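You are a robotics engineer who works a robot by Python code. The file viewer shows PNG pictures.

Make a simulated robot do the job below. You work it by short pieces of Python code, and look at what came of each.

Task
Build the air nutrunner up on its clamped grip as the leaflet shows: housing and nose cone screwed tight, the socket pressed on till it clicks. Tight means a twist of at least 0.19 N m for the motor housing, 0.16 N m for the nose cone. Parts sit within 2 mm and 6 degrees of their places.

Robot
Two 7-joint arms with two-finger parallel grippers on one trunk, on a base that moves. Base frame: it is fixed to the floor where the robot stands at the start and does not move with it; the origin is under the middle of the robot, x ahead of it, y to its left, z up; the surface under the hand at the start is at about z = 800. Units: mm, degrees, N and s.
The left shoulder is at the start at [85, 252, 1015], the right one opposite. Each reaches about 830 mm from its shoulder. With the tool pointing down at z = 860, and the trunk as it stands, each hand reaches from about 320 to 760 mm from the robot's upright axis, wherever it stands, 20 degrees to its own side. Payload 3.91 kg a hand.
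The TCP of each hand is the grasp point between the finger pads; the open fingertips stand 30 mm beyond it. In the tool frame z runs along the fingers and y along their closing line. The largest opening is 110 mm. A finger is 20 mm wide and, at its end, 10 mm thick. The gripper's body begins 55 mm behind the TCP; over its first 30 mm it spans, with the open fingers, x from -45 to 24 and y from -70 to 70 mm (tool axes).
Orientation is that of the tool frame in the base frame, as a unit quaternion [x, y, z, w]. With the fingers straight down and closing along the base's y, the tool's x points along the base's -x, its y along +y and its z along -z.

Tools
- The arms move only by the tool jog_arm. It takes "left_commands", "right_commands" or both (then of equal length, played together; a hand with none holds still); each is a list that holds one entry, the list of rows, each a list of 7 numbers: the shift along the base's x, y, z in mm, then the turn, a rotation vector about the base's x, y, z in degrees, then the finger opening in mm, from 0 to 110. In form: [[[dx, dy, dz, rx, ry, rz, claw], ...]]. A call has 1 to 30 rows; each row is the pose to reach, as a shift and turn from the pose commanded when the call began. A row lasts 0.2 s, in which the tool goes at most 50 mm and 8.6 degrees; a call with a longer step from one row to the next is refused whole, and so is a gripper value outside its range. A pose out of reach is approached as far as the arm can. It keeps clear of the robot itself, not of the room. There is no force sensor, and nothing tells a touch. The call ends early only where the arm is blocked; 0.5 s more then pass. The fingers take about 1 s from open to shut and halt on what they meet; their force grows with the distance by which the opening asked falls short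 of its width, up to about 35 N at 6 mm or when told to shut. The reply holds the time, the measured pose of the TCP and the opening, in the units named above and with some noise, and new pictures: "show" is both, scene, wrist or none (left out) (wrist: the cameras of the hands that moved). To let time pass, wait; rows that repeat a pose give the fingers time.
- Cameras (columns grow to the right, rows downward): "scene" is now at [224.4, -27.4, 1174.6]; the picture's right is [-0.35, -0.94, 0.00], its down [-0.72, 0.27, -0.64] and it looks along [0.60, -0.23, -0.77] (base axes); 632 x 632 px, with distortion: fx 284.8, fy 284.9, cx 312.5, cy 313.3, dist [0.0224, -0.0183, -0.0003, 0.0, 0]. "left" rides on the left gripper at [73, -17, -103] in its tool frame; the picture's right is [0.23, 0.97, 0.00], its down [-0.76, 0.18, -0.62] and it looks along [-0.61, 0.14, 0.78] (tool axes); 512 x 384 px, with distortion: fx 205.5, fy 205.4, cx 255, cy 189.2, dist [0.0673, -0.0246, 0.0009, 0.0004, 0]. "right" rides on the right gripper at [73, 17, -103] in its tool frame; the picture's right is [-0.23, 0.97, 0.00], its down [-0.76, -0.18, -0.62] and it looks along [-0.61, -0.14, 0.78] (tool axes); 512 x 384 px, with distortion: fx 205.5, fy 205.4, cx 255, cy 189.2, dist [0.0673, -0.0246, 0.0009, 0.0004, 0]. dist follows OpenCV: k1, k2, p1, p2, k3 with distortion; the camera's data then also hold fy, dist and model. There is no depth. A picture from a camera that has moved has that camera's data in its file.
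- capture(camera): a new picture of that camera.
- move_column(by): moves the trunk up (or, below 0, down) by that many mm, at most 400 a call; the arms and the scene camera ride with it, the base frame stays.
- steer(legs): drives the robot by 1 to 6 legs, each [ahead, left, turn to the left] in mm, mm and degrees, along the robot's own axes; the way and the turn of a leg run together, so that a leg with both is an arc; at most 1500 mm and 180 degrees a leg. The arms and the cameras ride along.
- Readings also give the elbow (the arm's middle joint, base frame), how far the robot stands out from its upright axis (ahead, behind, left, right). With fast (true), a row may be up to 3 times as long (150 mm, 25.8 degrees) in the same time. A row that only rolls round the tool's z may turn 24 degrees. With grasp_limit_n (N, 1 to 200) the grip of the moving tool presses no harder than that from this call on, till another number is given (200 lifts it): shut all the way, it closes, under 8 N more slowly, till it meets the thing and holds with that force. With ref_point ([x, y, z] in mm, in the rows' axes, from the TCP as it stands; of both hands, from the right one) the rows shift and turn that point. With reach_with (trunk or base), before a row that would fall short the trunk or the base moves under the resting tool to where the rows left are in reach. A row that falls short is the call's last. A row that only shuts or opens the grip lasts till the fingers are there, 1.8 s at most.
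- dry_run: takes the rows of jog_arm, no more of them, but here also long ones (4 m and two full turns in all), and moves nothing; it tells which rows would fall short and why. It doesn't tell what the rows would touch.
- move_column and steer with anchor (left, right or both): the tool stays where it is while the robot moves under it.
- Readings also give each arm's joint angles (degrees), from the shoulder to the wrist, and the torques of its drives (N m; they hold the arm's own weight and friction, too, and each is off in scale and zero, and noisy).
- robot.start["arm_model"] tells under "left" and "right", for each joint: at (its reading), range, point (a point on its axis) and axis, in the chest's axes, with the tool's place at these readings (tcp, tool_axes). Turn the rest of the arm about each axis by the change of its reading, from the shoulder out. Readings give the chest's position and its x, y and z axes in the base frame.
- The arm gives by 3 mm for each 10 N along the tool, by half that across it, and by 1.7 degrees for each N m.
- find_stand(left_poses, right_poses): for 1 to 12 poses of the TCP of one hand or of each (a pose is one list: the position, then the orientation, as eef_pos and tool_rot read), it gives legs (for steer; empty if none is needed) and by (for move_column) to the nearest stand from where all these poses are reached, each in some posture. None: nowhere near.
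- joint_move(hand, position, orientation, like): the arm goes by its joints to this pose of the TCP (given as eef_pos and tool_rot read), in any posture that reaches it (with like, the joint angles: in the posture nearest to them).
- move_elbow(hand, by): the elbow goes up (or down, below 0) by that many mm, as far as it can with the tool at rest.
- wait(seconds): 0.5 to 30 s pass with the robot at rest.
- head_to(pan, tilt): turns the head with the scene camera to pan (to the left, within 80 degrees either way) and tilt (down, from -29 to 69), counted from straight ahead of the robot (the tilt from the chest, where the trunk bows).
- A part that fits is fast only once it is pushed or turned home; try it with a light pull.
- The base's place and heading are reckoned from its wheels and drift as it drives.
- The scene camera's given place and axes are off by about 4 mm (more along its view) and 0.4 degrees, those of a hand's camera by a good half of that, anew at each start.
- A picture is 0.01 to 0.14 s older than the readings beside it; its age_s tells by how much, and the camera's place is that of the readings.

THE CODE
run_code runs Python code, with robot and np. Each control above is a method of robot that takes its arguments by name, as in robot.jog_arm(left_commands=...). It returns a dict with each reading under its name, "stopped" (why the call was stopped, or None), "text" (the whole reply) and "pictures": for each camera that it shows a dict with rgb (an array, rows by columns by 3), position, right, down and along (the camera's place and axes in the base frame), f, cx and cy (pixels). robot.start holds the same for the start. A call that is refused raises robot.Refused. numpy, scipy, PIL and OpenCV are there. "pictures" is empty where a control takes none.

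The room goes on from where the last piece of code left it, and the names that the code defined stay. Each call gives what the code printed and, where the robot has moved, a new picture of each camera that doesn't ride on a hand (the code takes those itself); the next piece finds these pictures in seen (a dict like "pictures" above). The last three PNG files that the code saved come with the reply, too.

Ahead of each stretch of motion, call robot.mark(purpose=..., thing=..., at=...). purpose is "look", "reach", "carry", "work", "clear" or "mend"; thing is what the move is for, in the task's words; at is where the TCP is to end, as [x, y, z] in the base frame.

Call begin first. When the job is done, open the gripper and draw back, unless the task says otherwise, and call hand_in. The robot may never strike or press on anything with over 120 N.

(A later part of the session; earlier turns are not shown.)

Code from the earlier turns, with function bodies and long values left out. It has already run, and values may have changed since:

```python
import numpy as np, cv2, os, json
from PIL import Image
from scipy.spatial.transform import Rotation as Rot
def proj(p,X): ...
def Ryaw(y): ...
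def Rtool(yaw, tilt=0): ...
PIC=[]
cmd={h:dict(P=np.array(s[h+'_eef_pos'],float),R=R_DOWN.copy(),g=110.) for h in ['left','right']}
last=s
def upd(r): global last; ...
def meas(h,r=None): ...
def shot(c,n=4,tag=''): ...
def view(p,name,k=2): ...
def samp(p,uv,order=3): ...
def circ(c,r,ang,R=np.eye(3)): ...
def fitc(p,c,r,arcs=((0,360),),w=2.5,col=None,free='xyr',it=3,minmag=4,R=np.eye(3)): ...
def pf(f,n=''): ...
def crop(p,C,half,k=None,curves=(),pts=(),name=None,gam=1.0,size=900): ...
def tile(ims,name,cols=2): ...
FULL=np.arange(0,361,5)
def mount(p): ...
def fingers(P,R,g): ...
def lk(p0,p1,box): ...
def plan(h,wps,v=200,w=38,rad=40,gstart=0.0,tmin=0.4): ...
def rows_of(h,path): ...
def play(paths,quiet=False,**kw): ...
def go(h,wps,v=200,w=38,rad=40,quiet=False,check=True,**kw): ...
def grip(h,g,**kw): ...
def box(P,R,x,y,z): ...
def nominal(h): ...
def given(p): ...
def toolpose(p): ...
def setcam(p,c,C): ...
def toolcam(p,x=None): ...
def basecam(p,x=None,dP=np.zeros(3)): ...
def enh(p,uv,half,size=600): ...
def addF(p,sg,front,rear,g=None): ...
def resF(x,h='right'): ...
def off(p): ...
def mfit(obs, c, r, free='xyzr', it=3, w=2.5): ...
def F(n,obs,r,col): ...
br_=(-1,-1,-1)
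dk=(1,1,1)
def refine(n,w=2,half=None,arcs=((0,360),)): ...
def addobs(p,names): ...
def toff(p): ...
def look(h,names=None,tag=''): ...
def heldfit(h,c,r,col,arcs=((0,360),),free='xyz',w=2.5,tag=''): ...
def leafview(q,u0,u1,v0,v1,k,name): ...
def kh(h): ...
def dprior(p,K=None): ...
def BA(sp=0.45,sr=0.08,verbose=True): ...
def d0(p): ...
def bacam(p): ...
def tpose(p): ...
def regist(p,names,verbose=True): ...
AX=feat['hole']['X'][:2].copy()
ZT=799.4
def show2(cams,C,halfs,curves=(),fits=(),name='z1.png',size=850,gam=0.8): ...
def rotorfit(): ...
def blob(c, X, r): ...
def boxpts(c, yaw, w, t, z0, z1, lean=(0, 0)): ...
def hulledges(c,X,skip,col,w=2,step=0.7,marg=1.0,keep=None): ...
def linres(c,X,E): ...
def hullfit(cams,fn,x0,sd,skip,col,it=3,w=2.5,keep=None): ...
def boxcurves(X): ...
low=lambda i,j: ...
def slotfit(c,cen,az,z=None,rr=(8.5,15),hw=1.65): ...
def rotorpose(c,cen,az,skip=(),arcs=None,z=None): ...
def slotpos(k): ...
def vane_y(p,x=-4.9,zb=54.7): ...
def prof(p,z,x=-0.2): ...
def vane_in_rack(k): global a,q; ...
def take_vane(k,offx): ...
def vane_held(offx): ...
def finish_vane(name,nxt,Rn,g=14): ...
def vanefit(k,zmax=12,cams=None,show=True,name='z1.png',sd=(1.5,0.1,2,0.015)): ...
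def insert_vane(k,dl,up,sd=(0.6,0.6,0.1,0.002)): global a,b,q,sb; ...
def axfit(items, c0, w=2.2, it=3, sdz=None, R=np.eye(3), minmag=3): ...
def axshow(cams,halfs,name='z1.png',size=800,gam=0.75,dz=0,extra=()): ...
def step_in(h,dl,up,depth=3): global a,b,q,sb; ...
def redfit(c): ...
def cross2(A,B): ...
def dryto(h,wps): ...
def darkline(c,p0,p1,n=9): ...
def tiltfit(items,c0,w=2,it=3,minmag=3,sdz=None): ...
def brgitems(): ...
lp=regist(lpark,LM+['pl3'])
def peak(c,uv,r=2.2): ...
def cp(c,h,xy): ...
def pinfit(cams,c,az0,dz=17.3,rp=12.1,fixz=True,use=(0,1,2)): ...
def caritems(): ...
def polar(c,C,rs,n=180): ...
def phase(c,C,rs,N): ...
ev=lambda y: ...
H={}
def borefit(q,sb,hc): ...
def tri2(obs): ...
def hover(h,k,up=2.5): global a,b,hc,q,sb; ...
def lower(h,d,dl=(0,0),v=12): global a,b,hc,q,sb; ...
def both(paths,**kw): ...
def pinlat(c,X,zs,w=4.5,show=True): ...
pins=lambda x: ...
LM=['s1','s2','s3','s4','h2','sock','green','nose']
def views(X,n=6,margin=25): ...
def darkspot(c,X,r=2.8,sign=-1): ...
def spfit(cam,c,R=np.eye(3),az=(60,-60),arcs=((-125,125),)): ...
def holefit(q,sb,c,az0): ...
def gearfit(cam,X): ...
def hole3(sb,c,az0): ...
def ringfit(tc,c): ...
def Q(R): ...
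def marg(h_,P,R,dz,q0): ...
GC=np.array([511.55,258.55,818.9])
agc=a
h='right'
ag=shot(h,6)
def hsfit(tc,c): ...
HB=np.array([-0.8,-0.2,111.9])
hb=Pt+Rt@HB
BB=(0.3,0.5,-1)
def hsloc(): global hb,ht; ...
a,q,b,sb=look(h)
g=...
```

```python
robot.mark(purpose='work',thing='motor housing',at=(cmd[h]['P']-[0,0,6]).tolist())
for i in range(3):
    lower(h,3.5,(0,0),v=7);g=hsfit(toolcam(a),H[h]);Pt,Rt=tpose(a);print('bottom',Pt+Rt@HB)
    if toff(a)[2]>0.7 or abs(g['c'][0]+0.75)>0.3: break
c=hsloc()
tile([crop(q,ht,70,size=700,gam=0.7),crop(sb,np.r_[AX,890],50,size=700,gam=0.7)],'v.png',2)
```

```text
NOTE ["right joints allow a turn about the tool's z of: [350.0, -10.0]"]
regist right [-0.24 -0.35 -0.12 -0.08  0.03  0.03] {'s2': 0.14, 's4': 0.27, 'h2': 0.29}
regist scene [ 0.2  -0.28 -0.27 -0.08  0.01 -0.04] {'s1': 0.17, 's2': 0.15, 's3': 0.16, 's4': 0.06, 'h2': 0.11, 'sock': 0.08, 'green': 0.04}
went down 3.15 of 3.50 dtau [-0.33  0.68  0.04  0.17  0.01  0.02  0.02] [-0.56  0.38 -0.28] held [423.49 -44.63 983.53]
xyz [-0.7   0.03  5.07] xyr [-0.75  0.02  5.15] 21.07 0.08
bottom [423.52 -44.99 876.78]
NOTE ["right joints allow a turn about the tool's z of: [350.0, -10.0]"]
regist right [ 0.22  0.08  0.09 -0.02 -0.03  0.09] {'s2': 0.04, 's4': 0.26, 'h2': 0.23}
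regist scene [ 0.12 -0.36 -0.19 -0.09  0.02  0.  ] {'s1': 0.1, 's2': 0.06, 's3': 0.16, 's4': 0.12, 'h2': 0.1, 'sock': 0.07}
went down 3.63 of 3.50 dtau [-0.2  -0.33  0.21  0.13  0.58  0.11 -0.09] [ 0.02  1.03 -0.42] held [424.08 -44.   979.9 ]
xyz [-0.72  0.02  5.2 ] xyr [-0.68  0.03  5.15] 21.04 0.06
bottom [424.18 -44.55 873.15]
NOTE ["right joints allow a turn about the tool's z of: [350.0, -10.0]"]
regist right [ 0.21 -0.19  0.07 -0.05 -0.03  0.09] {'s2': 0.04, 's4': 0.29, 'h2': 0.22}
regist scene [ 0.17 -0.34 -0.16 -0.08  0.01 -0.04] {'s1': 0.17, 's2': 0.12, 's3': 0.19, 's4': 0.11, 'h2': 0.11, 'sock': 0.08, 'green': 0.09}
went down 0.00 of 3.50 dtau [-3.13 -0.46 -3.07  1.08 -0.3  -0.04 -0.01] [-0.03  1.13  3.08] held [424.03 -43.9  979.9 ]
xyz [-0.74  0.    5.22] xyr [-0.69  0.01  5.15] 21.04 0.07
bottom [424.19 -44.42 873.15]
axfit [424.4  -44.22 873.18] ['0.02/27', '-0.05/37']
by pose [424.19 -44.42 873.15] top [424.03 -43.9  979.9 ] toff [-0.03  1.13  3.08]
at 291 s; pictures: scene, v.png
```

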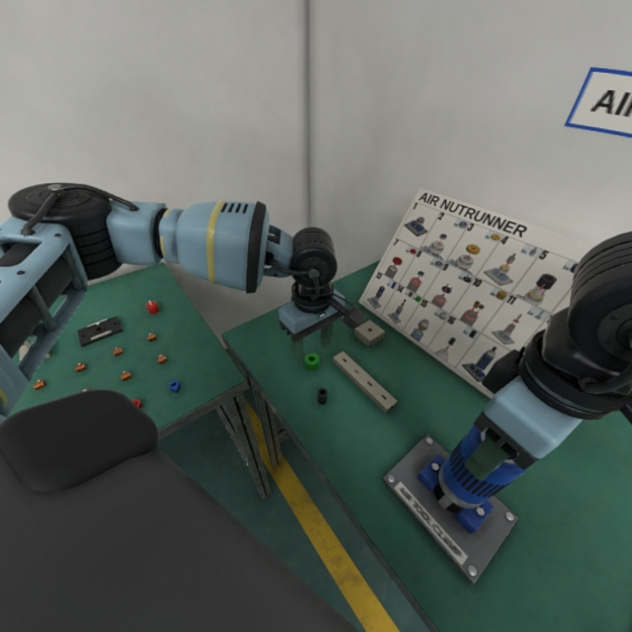

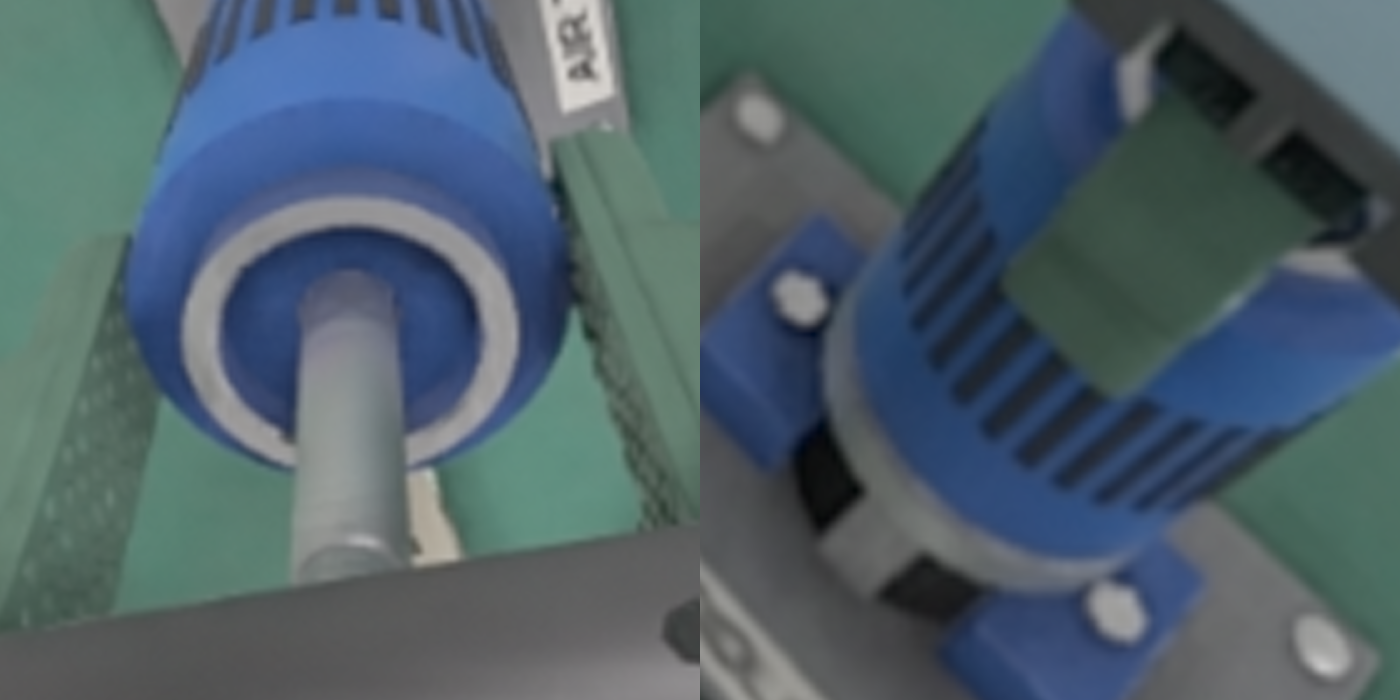

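```python
yaw={'right':66.0}
def turn(h,dy,dz=0,step=16,g=None,Hc=None,**kw):
    Hc=H[h] if Hc is None else Hc
    C=cmd[h]['P']+cmd[h]['R']@np.r_[Hc[:2],0];y0=yaw[h]
    n=max(int(np.ceil(abs(dy)/step))+1,2);w=np.ones(n);w[0]=w[-1]=0.5;s=np.cumsum(w)/w.sum()
    path=[]
    for t in s:
        R=Ryaw(y0+dy*t);path.append((C-R@np.r_[Hc[:2],0]+[0,0,dz*t],R,cmd[h]['g'] if g is None else g))
    r=play({h:path},quiet=True,**kw);yaw[h]=y0+dy
    P,R=meas(h);e=Rot.from_matrix(R@cmd[h]['R'].T).as_rotvec(degrees=True)
    print('yaw',yaw[h],'pos',P,'err',P-cmd[h]['P'],'rot err',e,'j7',last[h+'_joint angles'][6],'tau',last[h+'_joint torques'],'open',last[h+'_opening'])
    return r
print(last['right_joint torques'],meas('right')[0])
robot.mark(purpose='work',thing='motor housing',at=(cmd[h]['P']).tolist())
turn(h,-150)
a,q,b,sb=look(h);g=hsfit(toolcam(a),H[h]);Pt,Rt=tpose(a);print('bottom',Pt+Rt@HB,toff(a))
```

```text
[13.1, 1.53, 5.42, -1.23, 0.27, 0.32, -0.11] [423.3 -44.1 985.3]
NOTE ["right joints allow a turn about the tool's z of: [200.0, -160.0]"]
yaw -84.0 pos [424.5 -43.9 984.8] err [0.56 0.36 2.83] rot err [ 0.09 -0.08  0.  ] j7 -12.7 tau [13.99, 2.12, 5.16, -2.0, 0.37, 0.32, 0.03] open 57.9
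regist right [ 0.19 -0.23  0.07 -0.05 -0.01  0.1 ] {'s1': 0.14, 's3': 0.09, 's4': 0.27}
regist scene [ 0.01 -0.29  0.01 -0.09  0.01 -0.05] {'s1': 0.08, 's2': 0.15, 's3': 0.13, 's4': 0.02, 'h2': 0.15}
xyz [-0.7   0.03  5.13] xyr [-0.71  0.03  5.15] 21.05 0.07
bottom [423.75 -44.33 872.56] [0.02 0.61 2.49]
at 293 s; pictures: scene
```

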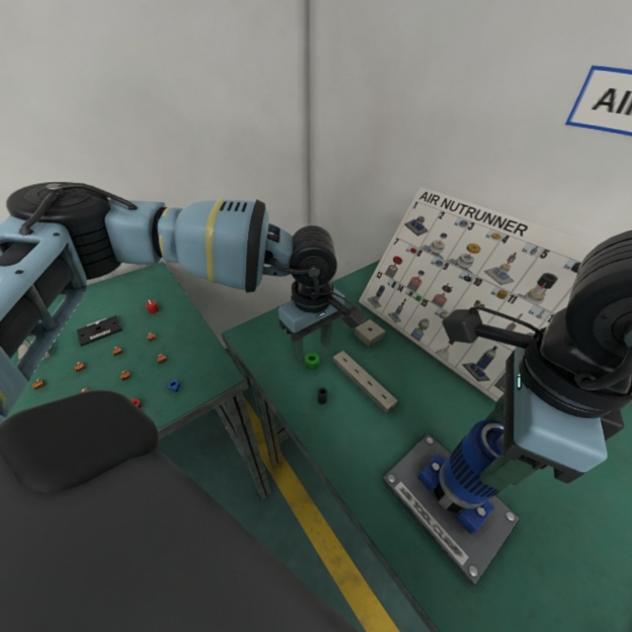

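```python
turn(h,-177,dz=0,step=20)
a,q,b,sb=look(h);g=hsfit(toolcam(a),H[h]);Pt,Rt=tpose(a);print('bottom',Pt+Rt@HB,toff(a))
```

```text
NOTE ["right joints allow a turn about the tool's z of: [30.0, -330.0]"]
NOTE ["right joints allow a turn about the tool's z of: [20.0, -340.0]"]
yaw -261.0 pos [425.2 -45.4 985.7] err [0.98 0.33 3.73] rot err [ 0.09 -0.07  0.01] j7 159.4 tau [13.39, 1.62, 4.34, -2.46, 0.41, 0.48, 0.04] open 57.9
regist right [-0.1   0.26 -0.44  0.01 -0.01  0.02] {'s2': 0.15, 's4': 0.32, 'h2': 0.2}
regist scene [ 0.09 -0.26 -0.23 -0.09  0.01 -0.03] {'s1': 0.1, 's2': 0.14, 's3': 0.19, 's4': 0.06, 'h2': 0.17, 'sock': 0.1, 'green': 0.02}
xyz [-0.83 -0.01  5.26] xyr [-0.75  0.01  5.15] 21.03 0.07
bottom [424.4  -44.04 872.54] [0.04 0.71 2.47]
at 296 s; pictures: scene
```

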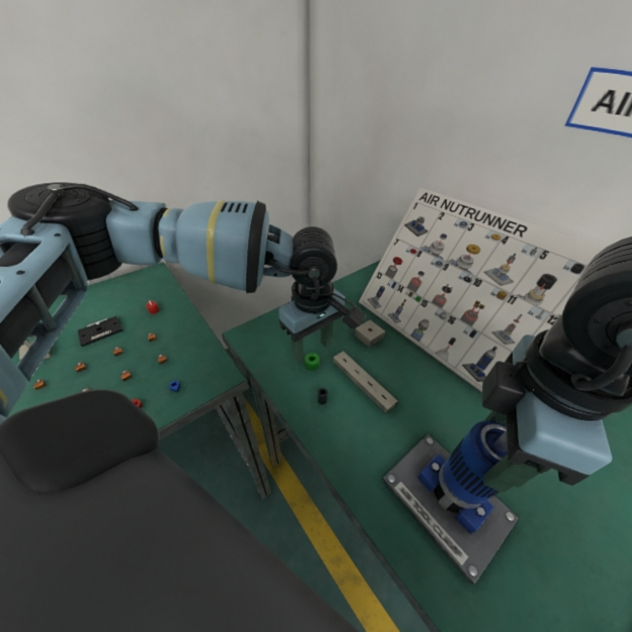

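```python
sc=[p for p in PIC if p['cam']=='scene'][-4:];hp=[p for p in PIC if p['cam']=='right'][-4:]
ims=[]
for p in sc:
    cam=bacam(p)
    g=fitc(cam,np.r_[AX,873],29.2,arcs=((95,235),),col=BB,w=2.5,free='z');g2=fitc(cam,np.r_[AX,860],29.5,arcs=((120,200),),col=br_,w=3,free='z');print(p['time'],g['c'],g['rms'],g2['c'])
    ims.append(crop(cam,np.r_[AX,873],36,size=400,gam=0.7))
for p in hp:
    tc=toolcam(p);ims.append(crop(tc,np.array([0,0,-20.]),45,size=400,gam=0.8))
tile(ims,'v.png',4)
lpc=lp if 'position' in lp else bacam(lp)
Image.fromarray(cv2.resize(np.clip(lp['f32'],0,255).astype(np.uint8),None,fx=2.5,fy=2.5,interpolation=cv2.INTER_CUBIC)).save('l.png')
```

```text
289.7 [423.88 -44.3  873.92] 0.4425067562383203 [423.88 -44.3  855.66]
290.8 [423.88 -44.3  873.94] 0.6469899146891885 [423.88 -44.3  855.64]
293.4 [423.88 -44.3  873.41] 0.5151119550395674 [423.88 -44.3  855.8 ]
296.1 [423.88 -44.3  872.48] 0.3237763964123743 [423.88 -44.3  855.61]
at 296 s; pictures: v.png, l.png
```

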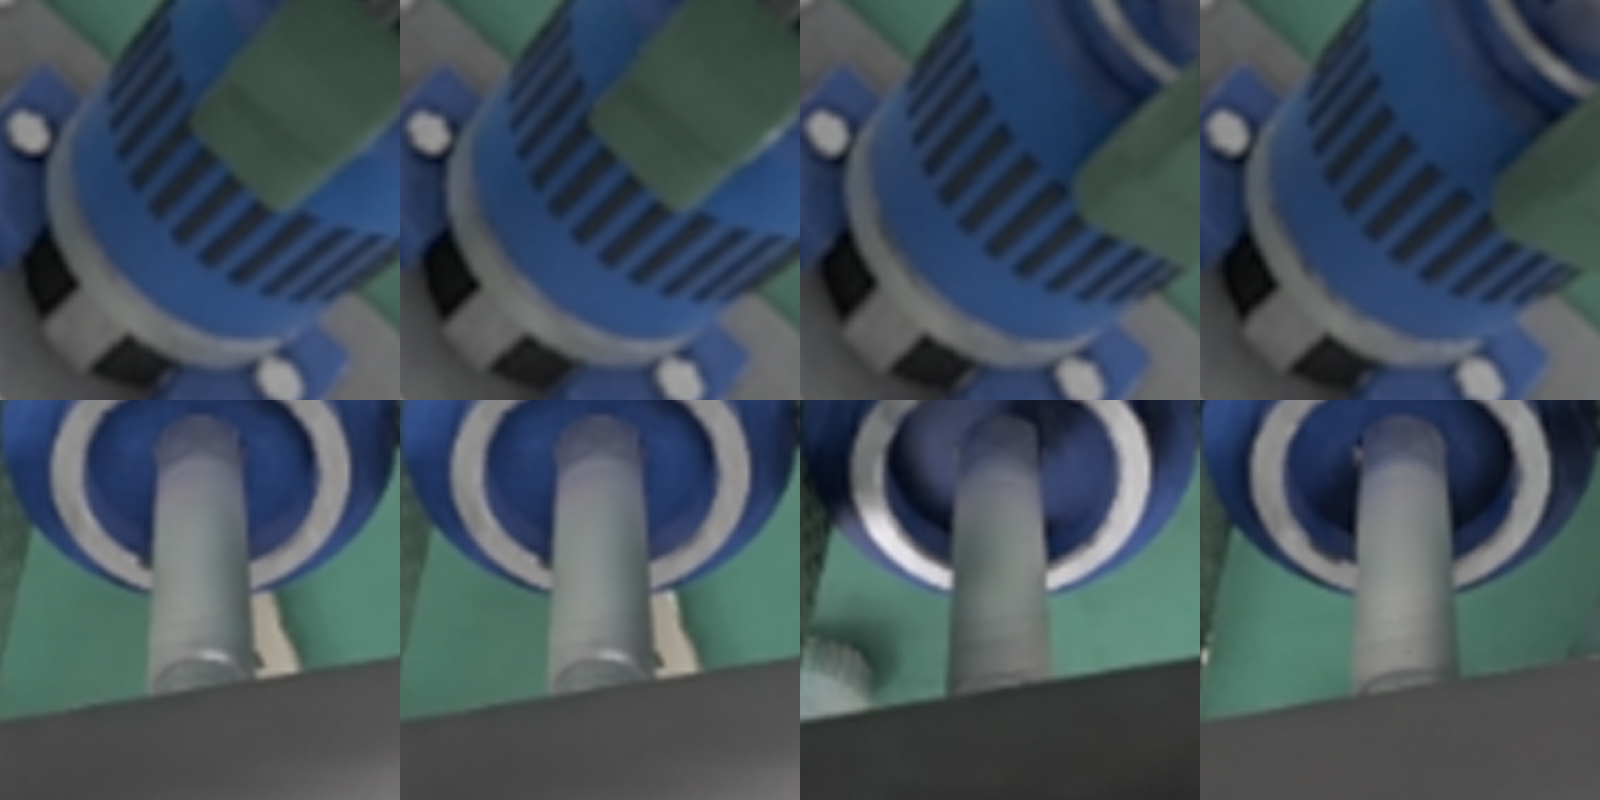

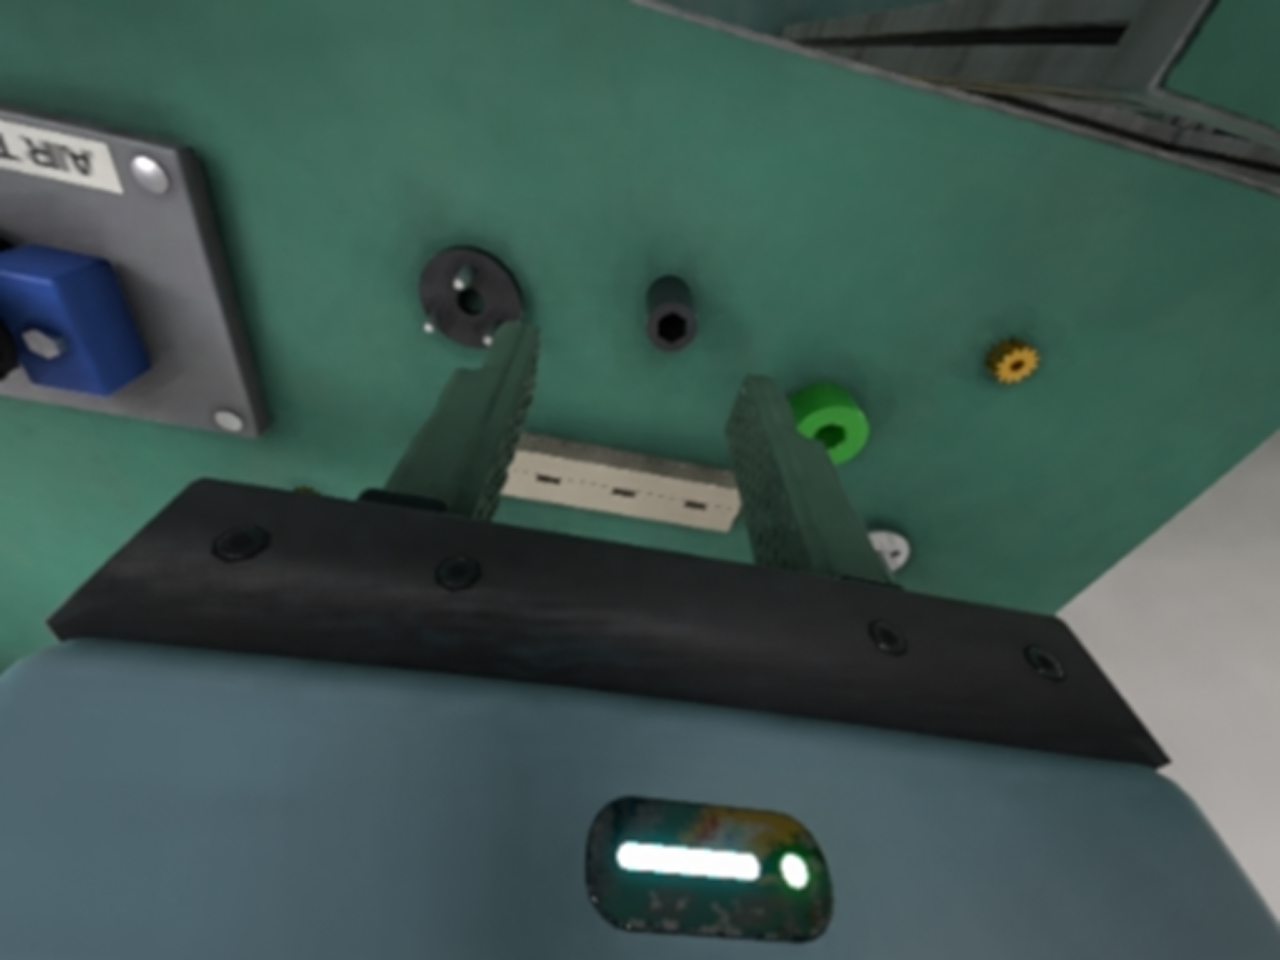

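```python
def shoulder(p,x0=-0.7,zs=np.arange(-44,-26,0.1)):
    tc=toolcam(p);I=np.mean([samp(tc,proj(tc,np.c_[np.full_like(zs,x0+6.25*np.cos(t)),np.full_like(zs,6.25*np.sin(t)),zs])).mean(-1) for t in np.radians(np.arange(-45,30,3))],0);return zs,I
import matplotlib;matplotlib.use('Agg');import matplotlib.pyplot as plt
plt.figure(figsize=(9,5))
for p in [p for p in PIC if p['cam']=='right'][-5:]:
    zs,I=shoulder(p);plt.plot(zs,I,label=str(p['time']))
plt.legend();plt.grid();plt.savefig('v.png')
```

```text
Traceback (most recent call last):
  File "code162", line 3, in <module>
    import matplotlib;matplotlib.use('Agg');import matplotlib.pyplot as plt
    ^^^^^^^^^^^^^^^^^
ModuleNotFoundError: No module named 'matplotlib'
at 296 s; pictures: none, as the robot has not moved
```

```python
def shz(p,**k):
    zs,I=shoulder(p,**k);g=np.gradient(I);m=(zs>-42)
    i=np.argmax(np.where(m,g,-9));w=np.clip(g[max(i-8,0):i+9],0,None);return (zs[max(i-8,0):i+9]*w).sum()/w.sum(),I[::8].round(0)
for p in [p for p in PIC if p['cam']=='right'][-6:]:
    z,I=shz(p);print(p['time'],round(z,2),'tcp',round(tpose(p)[0][2],2),'shoulder z',round(tpose(p)[0][2]-z,2),I)
```

```text
287.5 -28.55 tcp 991.83 shoulder z 1020.39 [ 56.  56.  56.  55.  54.  52.  62.  83.  89.  96.  96.  94.  94.  94.  95.  98.  99.  98.  91. 100. 135. 129. 125.]
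288.6 -32.42 tcp 988.69 shoulder z 1021.11 [ 56.  56.  56.  55.  54.  52.  62.  81.  88.  94.  96.  96.  97.  96.  98. 124. 125. 119. 119. 121. 121. 120. 121.]
289.7 -35.16 tcp 985.06 shoulder z 1020.21 [ 57.  56.  56.  55.  54.  52.  62.  80.  84.  89.  88. 102. 119. 112. 109. 113. 116. 117. 116. 118. 119. 118. 118.]
290.8 -35.18 tcp 985.05 shoulder z 1020.24 [ 56.  56.  56.  55.  54.  52.  61.  79.  84.  88.  87. 102. 118. 111. 108. 112. 115. 116. 115. 116. 118. 117. 117.]
293.4 -39.05 tcp 984.46 shoulder z 1023.51 [37. 37. 37. 37. 36. 35. 47. 68. 69. 73. 76. 77. 77. 76. 75. 78. 81. 82. 82. 84. 86. 87. 88.]
296.1 -36.72 tcp 984.44 shoulder z 1021.16 [ 59.  59.  59.  58.  57.  56.  66.  76.  78.  91. 107. 111. 111. 112. 111. 113. 117. 117. 116. 118. 119. 118. 119.]
at 296 s; pictures: none, as the robot has not moved
```

```python
def turn(h,dy,dz=0,step=22,g=None,pre=None,post=None,Hc=None,quiet=False,**kw):
    Hc=H[h] if Hc is None else Hc;P0=cmd[h]['P'].copy()
    C=P0+cmd[h]['R']@np.r_[Hc[:2],0];y0=yaw[h];g=cmd[h]['g'] if g is None else g
    n=max(int(np.ceil(abs(dy)/step))+1,2);w=np.ones(n);w[0]=w[-1]=0.5;s=np.cumsum(w)/w.sum()
    rows=[[0,0,0,0,0,0,float(g)]] if pre else []
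    for t in s:
        R=Ryaw(y0+dy*t);P=C-R@np.r_[Hc[:2],0]+[0,0,dz*t];rows.append([float(x) for x in np.r_[P-P0,0,0,dy*t,g]])
    if post is not None: rows.append(rows[-1][:6]+[float(post)]);g=post
    r=robot.jog_arm(**{h+'_commands':[rows]},**kw);yaw[h]=y0+dy;cmd[h]=dict(P=P,R=R,g=g);upd(r)
    extra=[l for l in r['text'].split('\n') if not l.startswith(('time','left_','right_','trunk travel','robot x','stands out','chest ','head pan'))]
    P,R=meas(h);e=Rot.from_matrix(R@cmd[h]['R'].T).as_rotvec(degrees=True)
    print('t',last['time'],'yaw',yaw[h],'pos',P,'err',P-cmd[h]['P'],'rot err',e,'j7',last[h+'_joint angles'][6],'tau',last[h+'_joint torques'],'open',last[h+'_opening'],r['stopped'],extra)
    return r
print(robot.dry_run(right_commands=[[[0,0,0,0,0,y,68] for y in np.linspace(20,327,16)]])['text'])
robot.mark(purpose='work',thing='motor housing',at=(cmd[h]['P']).tolist())
turn(h,327,dz=0.3,g=68,pre=True,post=0,grasp_limit_n=14)
a,q,b,sb=look(h);g=hsfit(toolcam(a),np.array([-0.75,0,3.5]));print(shz(a)[0],toff(a),tpose(a)[0])
cam=sb;print(fitc(cam,np.r_[AX,872],29.2,arcs=((95,235),),col=BB,w=2.5,free='z')['c'])
```

```text
every row is in reach
t 301.2 yaw 66.0 pos [424.3 -44.7 983.5] err [0.51 1.   1.23] rot err [0.29 0.19 0.17] j7 -158.1 tau [16.59, 1.78, 7.85, -1.64, 0.16, 0.22, 0.01] open 58.3 None ["right joints allow a turn about the tool's z of: [350.0, -10.0]"]
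regist right [-0.34  0.13  0.07 -0.01  0.04  0.03] {'s2': 0.07, 's4': 0.13, 'h2': 0.22}
regist scene [ 0.15 -0.22 -0.14 -0.09  0.01 -0.05] {'s1': 0.13, 's2': 0.18, 's3': 0.24, 's4': 0.01, 'h2': 0.18, 'green': 0.05}
xyz [-0.9  0.   4.1] xyr [-0.49  0.09  3.5 ] 20.93 0.08
-38.135002678127044 [0.03 0.63 0.47] [423.82 -45.07 982.74]
[423.88 -44.3  872.63]
at 301 s; pictures: scene
```

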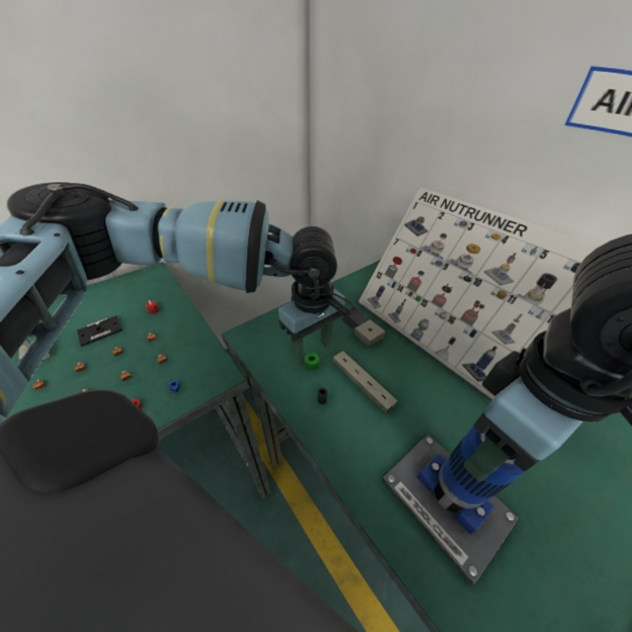

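```python
def hstate():
    global a,q,b,sb
    a=shot(h,6);q=regist(a,LM,False);b=shot('scene',4);sb=regist(b,LM,False)
    g=fitc(toolcam(a),np.array([-0.75,0,4.5]),21.05,col=br_,w=4,free='xyz')
    print('top in tool',g['c'],'top z',round(tpose(a)[0][2]-g['c'][2],2),'toff',toff(a),'scene bottom',fitc(sb,np.r_[AX,871],29.2,arcs=((95,235),),col=BB,w=3,free='z')['c'][2].round(2))
turn(h,-333,dz=-2.2)
hstate()
```

```text
t 305.0 yaw -267.0 pos [423.5 -44.8 983.2] err [-0.64  0.94  3.13] rot err [ 0.24  0.09 -0.49] j7 165.7 tau [13.7, 2.1, 5.0, -3.71, 0.2, 0.41, 0.04] open 58.3 None ["right joints allow a turn about the tool's z of: [20.0, -340.0]"]
top in tool [-0.86 -0.01  3.95] top z 977.45 toff [-0.33  0.97  1.32] scene bottom 871.8
at 305 s; pictures: scene
```

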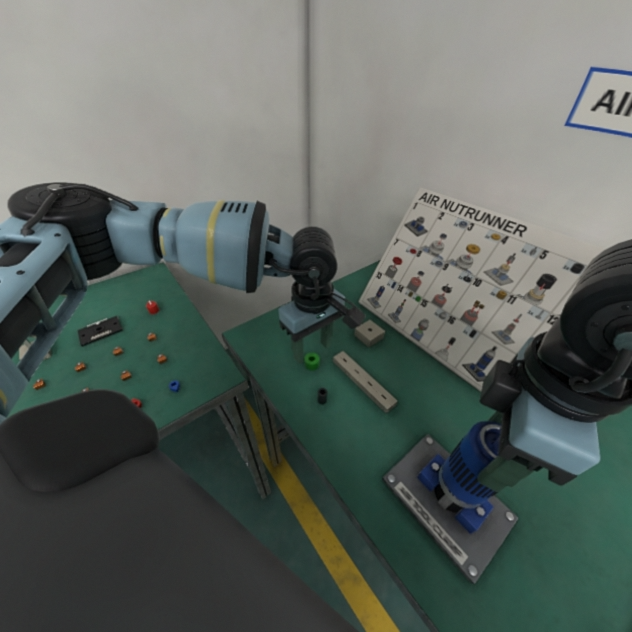

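```python
turn(h,337,dz=1.5,g=68,pre=True,post=0)
turn(h,-337,dz=-2.0)
hstate()
tile([crop(q,np.r_[AX,970],80,size=600,gam=0.7),crop(sb,np.r_[AX,885],45,size=600,gam=0.7)],'v.png',2)
```

```text
t 310.8 yaw 70.0 pos [423.  -45.  982.8] err [-0.84  0.72  1.23] rot err [-0.25 -0.04  0.21] j7 -161.8 tau [17.06, 1.5, 8.65, -2.19, 0.0, 0.29, -0.03] open 58.3 None ["right joints allow a turn about the tool's z of: [350.0, -10.0]"]
t 314.6 yaw -267.0 pos [426.4 -45.4 980.7] err [2.26 0.34 1.13] rot err [ 0.16  0.   -0.16] j7 165.6 tau [15.72, 2.74, 6.8, -4.58, 0.13, 0.27, 0.07] open 58.3 None ["right joints allow a turn about the tool's z of: [20.0, -340.0]"]
top in tool [-1.08  0.    3.54] top z 975.84 toff [ 0.26  0.72 -0.19] scene bottom 870.76
at 315 s; pictures: scene, v.png
```

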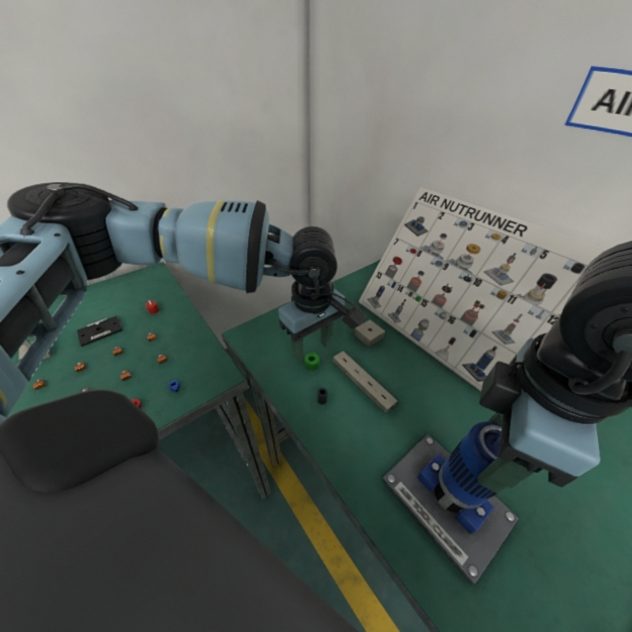

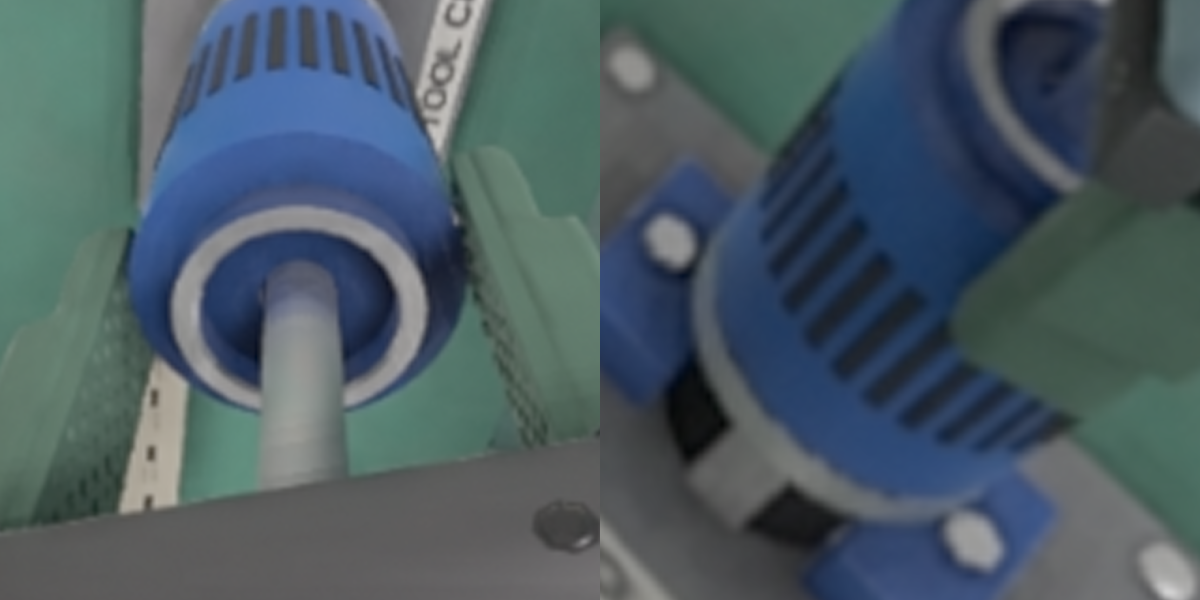

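```python
turn(h,337,dz=2.0,g=68,pre=True,post=0)
for dy in (-160,-90,-87):
    turn(h,dy,dz=dy/337*1.7)
    if abs(last['right_joint torques'][6])>0.22: break
hstate()
```

```text
t 320.2 yaw 70.0 pos [423.3 -45.3 982.5] err [-0.54  0.42  0.93] rot err [ 0.19  0.13 -0.04] j7 -161.8 tau [14.84, 0.99, 6.83, -2.08, -0.02, 0.27, -0.07] open 58.3 None ["right joints allow a turn about the tool's z of: [350.0, -10.0]"]
t 322.4 yaw -90.0 pos [424.6 -43.2 982.4] err [0.58 1.05 1.64] rot err [-0.08 -0.24 -0.24] j7 -3.3 tau [14.66, 1.76, 5.73, -1.41, 0.56, 0.44, 0.04] open 58.3 None ["right joints allow a turn about the tool's z of: [190.0, -170.0]"]
t 323.9 yaw -180.0 pos [426.1 -43.3 980.5] err [1.29 1.66 0.19] rot err [-0.11 -0.23 -0.  ] j7 83.8 tau [14.54, 1.28, 5.6, -2.24, 0.5, 0.39, 0.04] open 58.2 None ["right joints allow a turn about the tool's z of: [100.0, -260.0]"]
t 325.2 yaw -267.0 pos [423.5 -44.1 981.7] err [-0.64  1.64  1.83] rot err [-0.16 -0.17 -0.25] j7 166.4 tau [14.09, 1.32, 5.7, -3.54, 0.41, -0.08, 0.04] open 58.2 None ["right joints allow a turn about the tool's z of: [20.0, -340.0]"]
top in tool [-0.86 -0.02  6.05] top z 974.61 toff [-0.16  1.2   0.79] scene bottom 869.14
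at 325 s; pictures: scene
```

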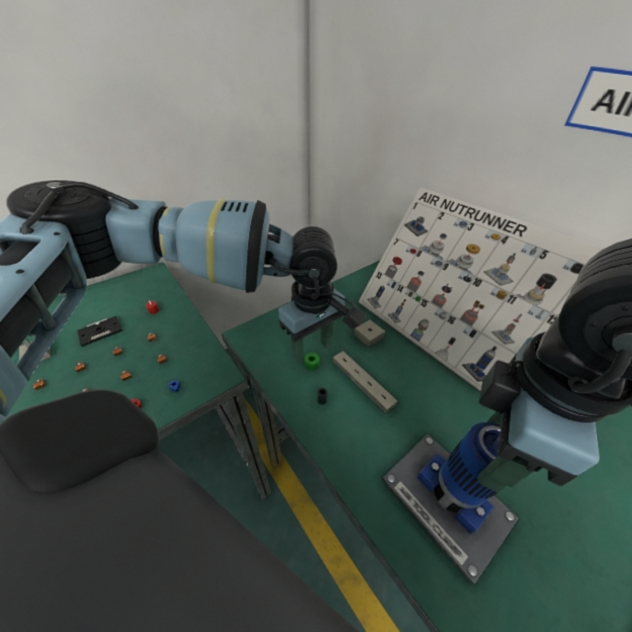

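```python
turn(h,337,dz=1.2,g=68,pre=True,post=0)
a0=shot(h,4)
for dy in (-60,-55,-55,-55,-55,-57):
    turn(h,dy,dz=dy/337*1.5,step=18)
    if abs(last['right_joint torques'][6])>0.2: break
hstate()
tile([crop(toolcam(a0),np.array([20,0,50.]),70,size=600,gam=0.7),crop(toolcam(a),np.array([20,0,50.]),70,size=600,gam=0.7)],'v.png',2)
```

```text
t 330.3 yaw 70.0 pos [423.2 -43.9 981.9] err [-0.64  1.82  0.83] rot err [ 0.07 -0.09  0.21] j7 -161.8 tau [16.11, 1.36, 7.76, -1.9, 0.07, 0.21, -0.08] open 58.2 None ["right joints allow a turn about the tool's z of: [350.0, -10.0]"]
t 331.8 yaw 10.0 pos [424.4 -43.5 982.1] err [1.07 1.67 1.3 ] rot err [ 0.12 -0.1   0.1 ] j7 -102.2 tau [15.75, 1.18, 7.41, -2.41, 0.02, 0.32, -0.07] open 58.3 None ["right joints allow a turn about the tool's z of: [290.0, -70.0]"]
t 333.3 yaw -45.0 pos [422.6 -42.4 981.1] err [-0.9   2.1   0.54] rot err [-0.26 -0.02  0.48] j7 -48.0 tau [16.1, 2.37, 7.46, -2.6, 0.11, 0.31, 0.31] open 57.1 None ["right joints allow a turn about the tool's z of: [240.0, -120.0]"]
top in tool [-1.29  0.01  6.32] top z 973.72 toff [-0.7   0.93 -0.52] scene bottom 868.4
at 333 s; pictures: scene, v.png
```

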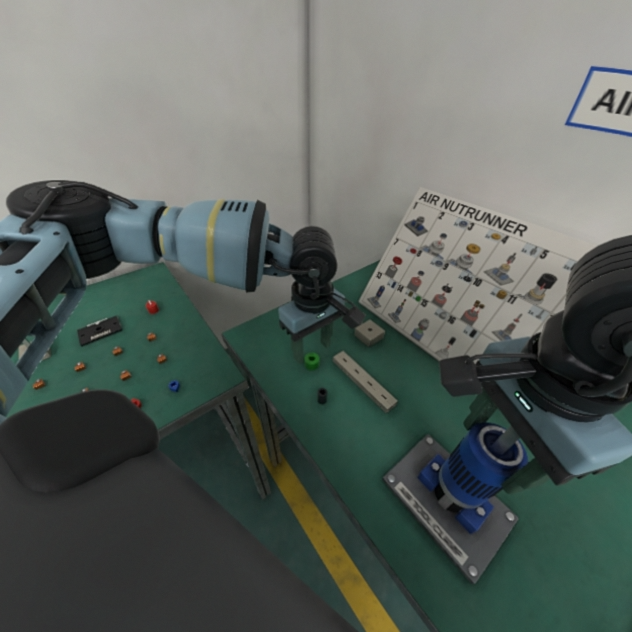

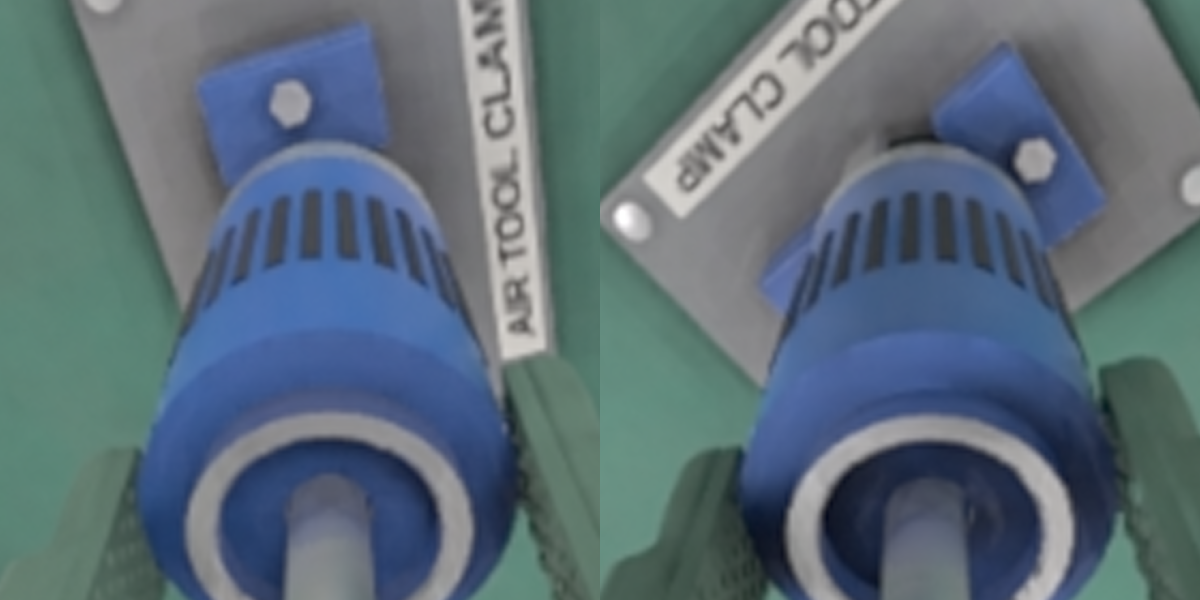

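```python
def ribs(p,z=60,r=29.6):
    tc=toolcam(p);th=np.radians(np.arange(-50,50,0.25));I=np.mean([samp(tc,proj(tc,np.c_[-1+r*np.cos(th),r*np.sin(th),np.full_like(th,zz)]))[:,2] for zz in (z-4,z,z+4)],0)
    I=I-np.polyval(np.polyfit(th,I,2),th);return {N:(round(abs((I*np.exp(1j*N*th)).mean()),1),round(np.degrees(np.angle((I*np.exp(1j*N*th)).mean()))/N,1)) for N in (20,22,24)}
print(ribs(a0),ribs(a))
a1=a
turn(h,-8,step=3)
hstate();print(ribs(a))
```

```text
{20: (np.float64(1.1), np.float64(-0.5)), 22: (np.float64(0.4), np.float64(2.7)), 24: (np.float64(1.9), np.float64(6.7))} {20: (np.float64(0.6), np.float64(-1.8)), 22: (np.float64(0.3), np.float64(2.1)), 24: (np.float64(1.7), np.float64(-7.3))}
t 334.5 yaw -53.0 pos [422.8 -42.3 981. ] err [-0.78  2.12  0.44] rot err [0.15 0.05 0.95] j7 -40.7 tau [16.09, 3.28, 7.11, -2.99, -0.05, 0.54, 0.47] open 58.0 None ["right joints allow a turn about the tool's z of: [230.0, -130.0]"]
top in tool [-1.17  0.01  6.24] top z 973.65 toff [-0.45  0.86 -0.67] scene bottom 868.64
{20: (np.float64(1.2), np.float64(7.4)), 22: (np.float64(0.7), np.float64(4.9)), 24: (np.float64(1.4), np.float64(1.8))}
at 335 s; pictures: scene
```

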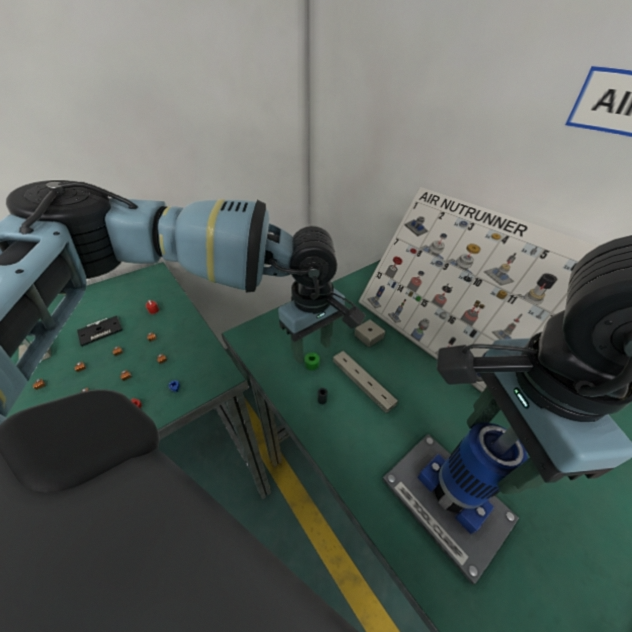

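```python
SG=np.array([632,-588,ZT])
vs=views(SG+[0,0,12],8,margin=15);print(vs)
cv=[circ(SG,13,FULL),circ(SG+[0,0,27],13,FULL)]
tile([crop(bacam(PIC[v[1]]),SG+[0,0,12],45/v[0],size=400,gam=0.8,curves=cv) for v in vs[:8]],'v.png',4)
q0=np.array([117,38,-91,30,-85,81,-160.])
for y in (-35,-45,-55):
  for t in (0,10,15):
    q_,e,m=marg('right',(632,-588,838),Rtool(y,t),0,q0);print(y,t,q_.round(0),round(e,1))
```

```text
[(np.float64(0.98), 96, 'right', array([ 83., 190.])), (np.float64(1.04), 94, 'right', array([ 99., 174.])), (np.float64(2.73), 0, 'scene', array([480., 220.])), (np.float64(2.73), 4, 'scene', array([479., 220.])), (np.float64(2.73), 7, 'scene', array([480., 220.])), (np.float64(2.73), 10, 'scene', array([480., 220.])), (np.float64(2.73), 12, 'scene', array([480., 220.])), (np.float64(2.73), 14, 'scene', array([480., 220.]))]
-35 0 [ 111.   37.  -88.   13.  -89.   81. -169.] 12.4
-35 10 [ 112.   48.  -94.   36.  -90.   72. -156.] 0.0
-35 15 [ 112.   53.  -95.   46.  -94.   67. -149.] 0.0
-45 0 [ 112.   36.  -92.   11.  -85.   80. -160.] 12.3
-45 10 [ 112.   47.  -95.   35.  -91.   72. -145.] 0.0
-45 15 [ 113.   51.  -96.   46.  -96.   68. -138.] 0.0
-55 0 [ 112.   36.  -92.   11.  -85.   80. -150.] 12.3
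-55 10 [ 113.   45.  -95.   33.  -91.   73. -136.] 0.0
-55 15 [ 113.   50.  -96.   44.  -97.   70. -128.] 0.0
at 335 s; pictures: v.png
```

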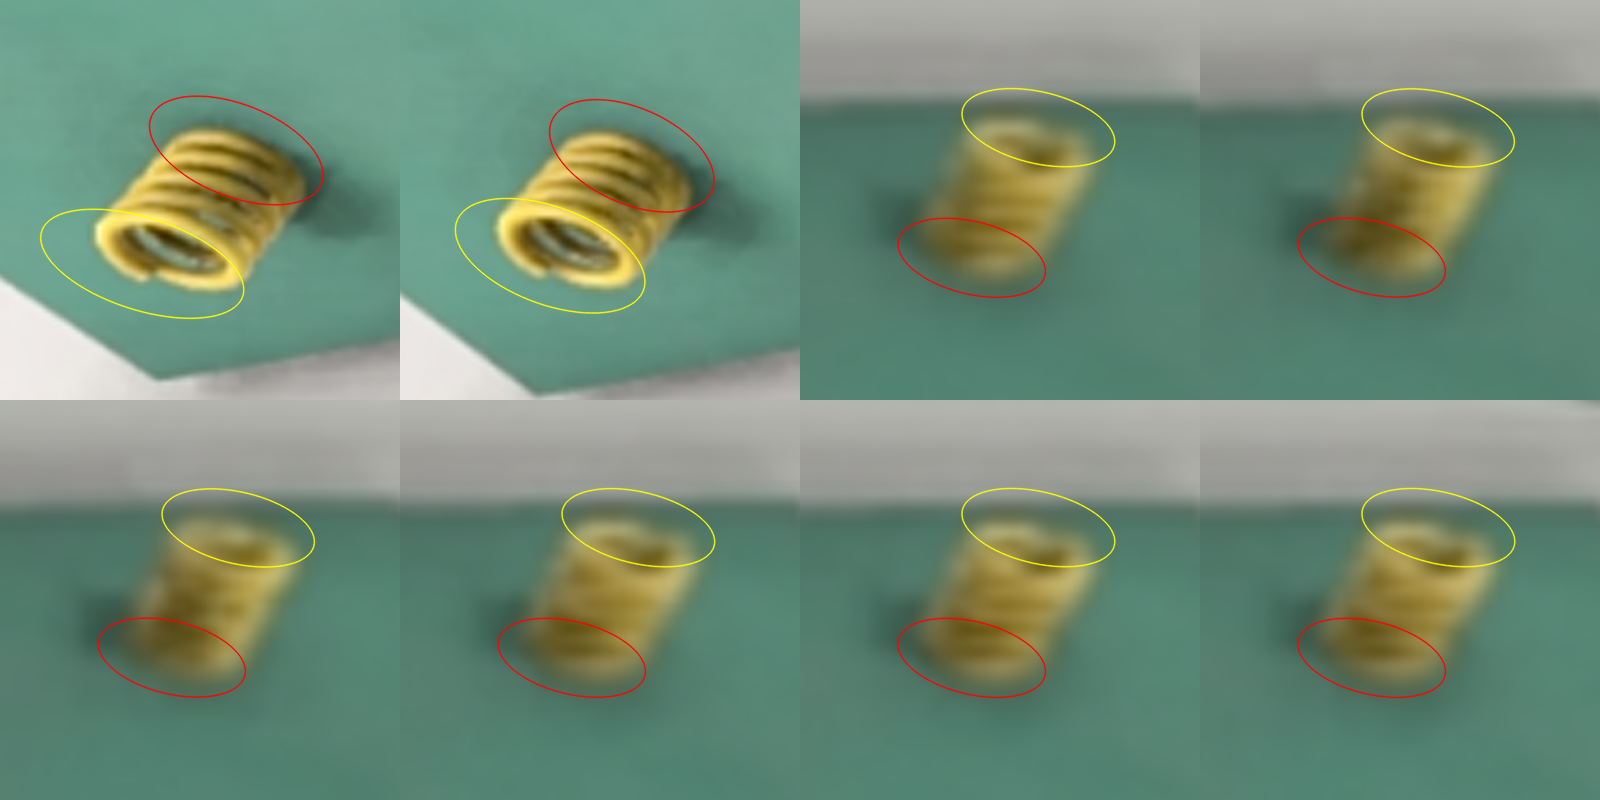

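```python
tc=toolcam(ag)
g=fitc(tc,np.array([-0.75,0.04,13.]),6.7,col=dk,w=4,free='zr');print('hole',g['c'],g['r'],g['rms'])
g=fitc(tc,np.array([-0.75,0.04,5.15]),16.5,col=dk,w=3,free='xyr');print('recess',g['c'],g['r'],g['rms'])
qg=bacam(agc);g=fitc(qg,GC,16,arcs=((-20,160),),col=(-0.3,-1,0.6),w=3);print('collar',g['c'],g['r'],g['rms'])
g2=fitc(qg,GC,6.6,col=dk,w=3);print('collar hole',g2['c'],g2['r'],g2['rms'],toff(agc))
al=shot('left',8);ql=regist(al,LM);g2=fitc(ql,GC,6.6,col=dk,w=3);print('collar hole',g2['c'],g2['r'],g2['rms'],toff(al))
o=[]
for i in (96,94,0):
    cam=bacam(PIC[i]);gg=fitc(cam,np.array([633,-590,820.5]),10.2,col=(-1,-0.3,1),w=4,arcs=((-130,40),),free='xy');print(i,gg['c'])
c96=bacam(PIC[96]);SG=np.array([634,-590.5,ZT])
tile([crop(tc,np.array([-0.75,0,9.]),50,size=600,gam=0.7,curves=[circ(np.array([-0.75,0.04,z]),16.5,FULL) for z in (5.15,14)]),crop(c96,SG+[0,0,10],35,size=600,curves=[circ(SG,10.3,FULL),circ(SG+[0,0,21],10.3,FULL)])],'v.png',2)
```

```text
hole [-0.75  0.04 13.13] 6.601152665218146 0.1513887058925707
recess [-0.11  0.26  5.15] 16.856760566657904 0.2650005947070286
collar [511.79 258.7  818.9 ] 15.533347105485497 0.07188070728879489
collar hole [511.73 258.51 818.9 ] 6.603539840506633 0.26234434575789944 [-0.72 -0.97 -1.49]
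regist left [-0.88  0.82 -0.61  0.05  0.04  0.11] {'sock': 0.11, 'green': 0.28}
collar hole [511.77 258.51 818.9 ] 6.508354135164934 0.22335001395012197 [ 1.08 -0.2   1.38]
96 [ 633.49 -590.53  820.5 ]
94 [ 632.92 -591.15  820.5 ]
0 [ 633.45 -590.57  820.5 ]
at 335 s; pictures: v.png
```

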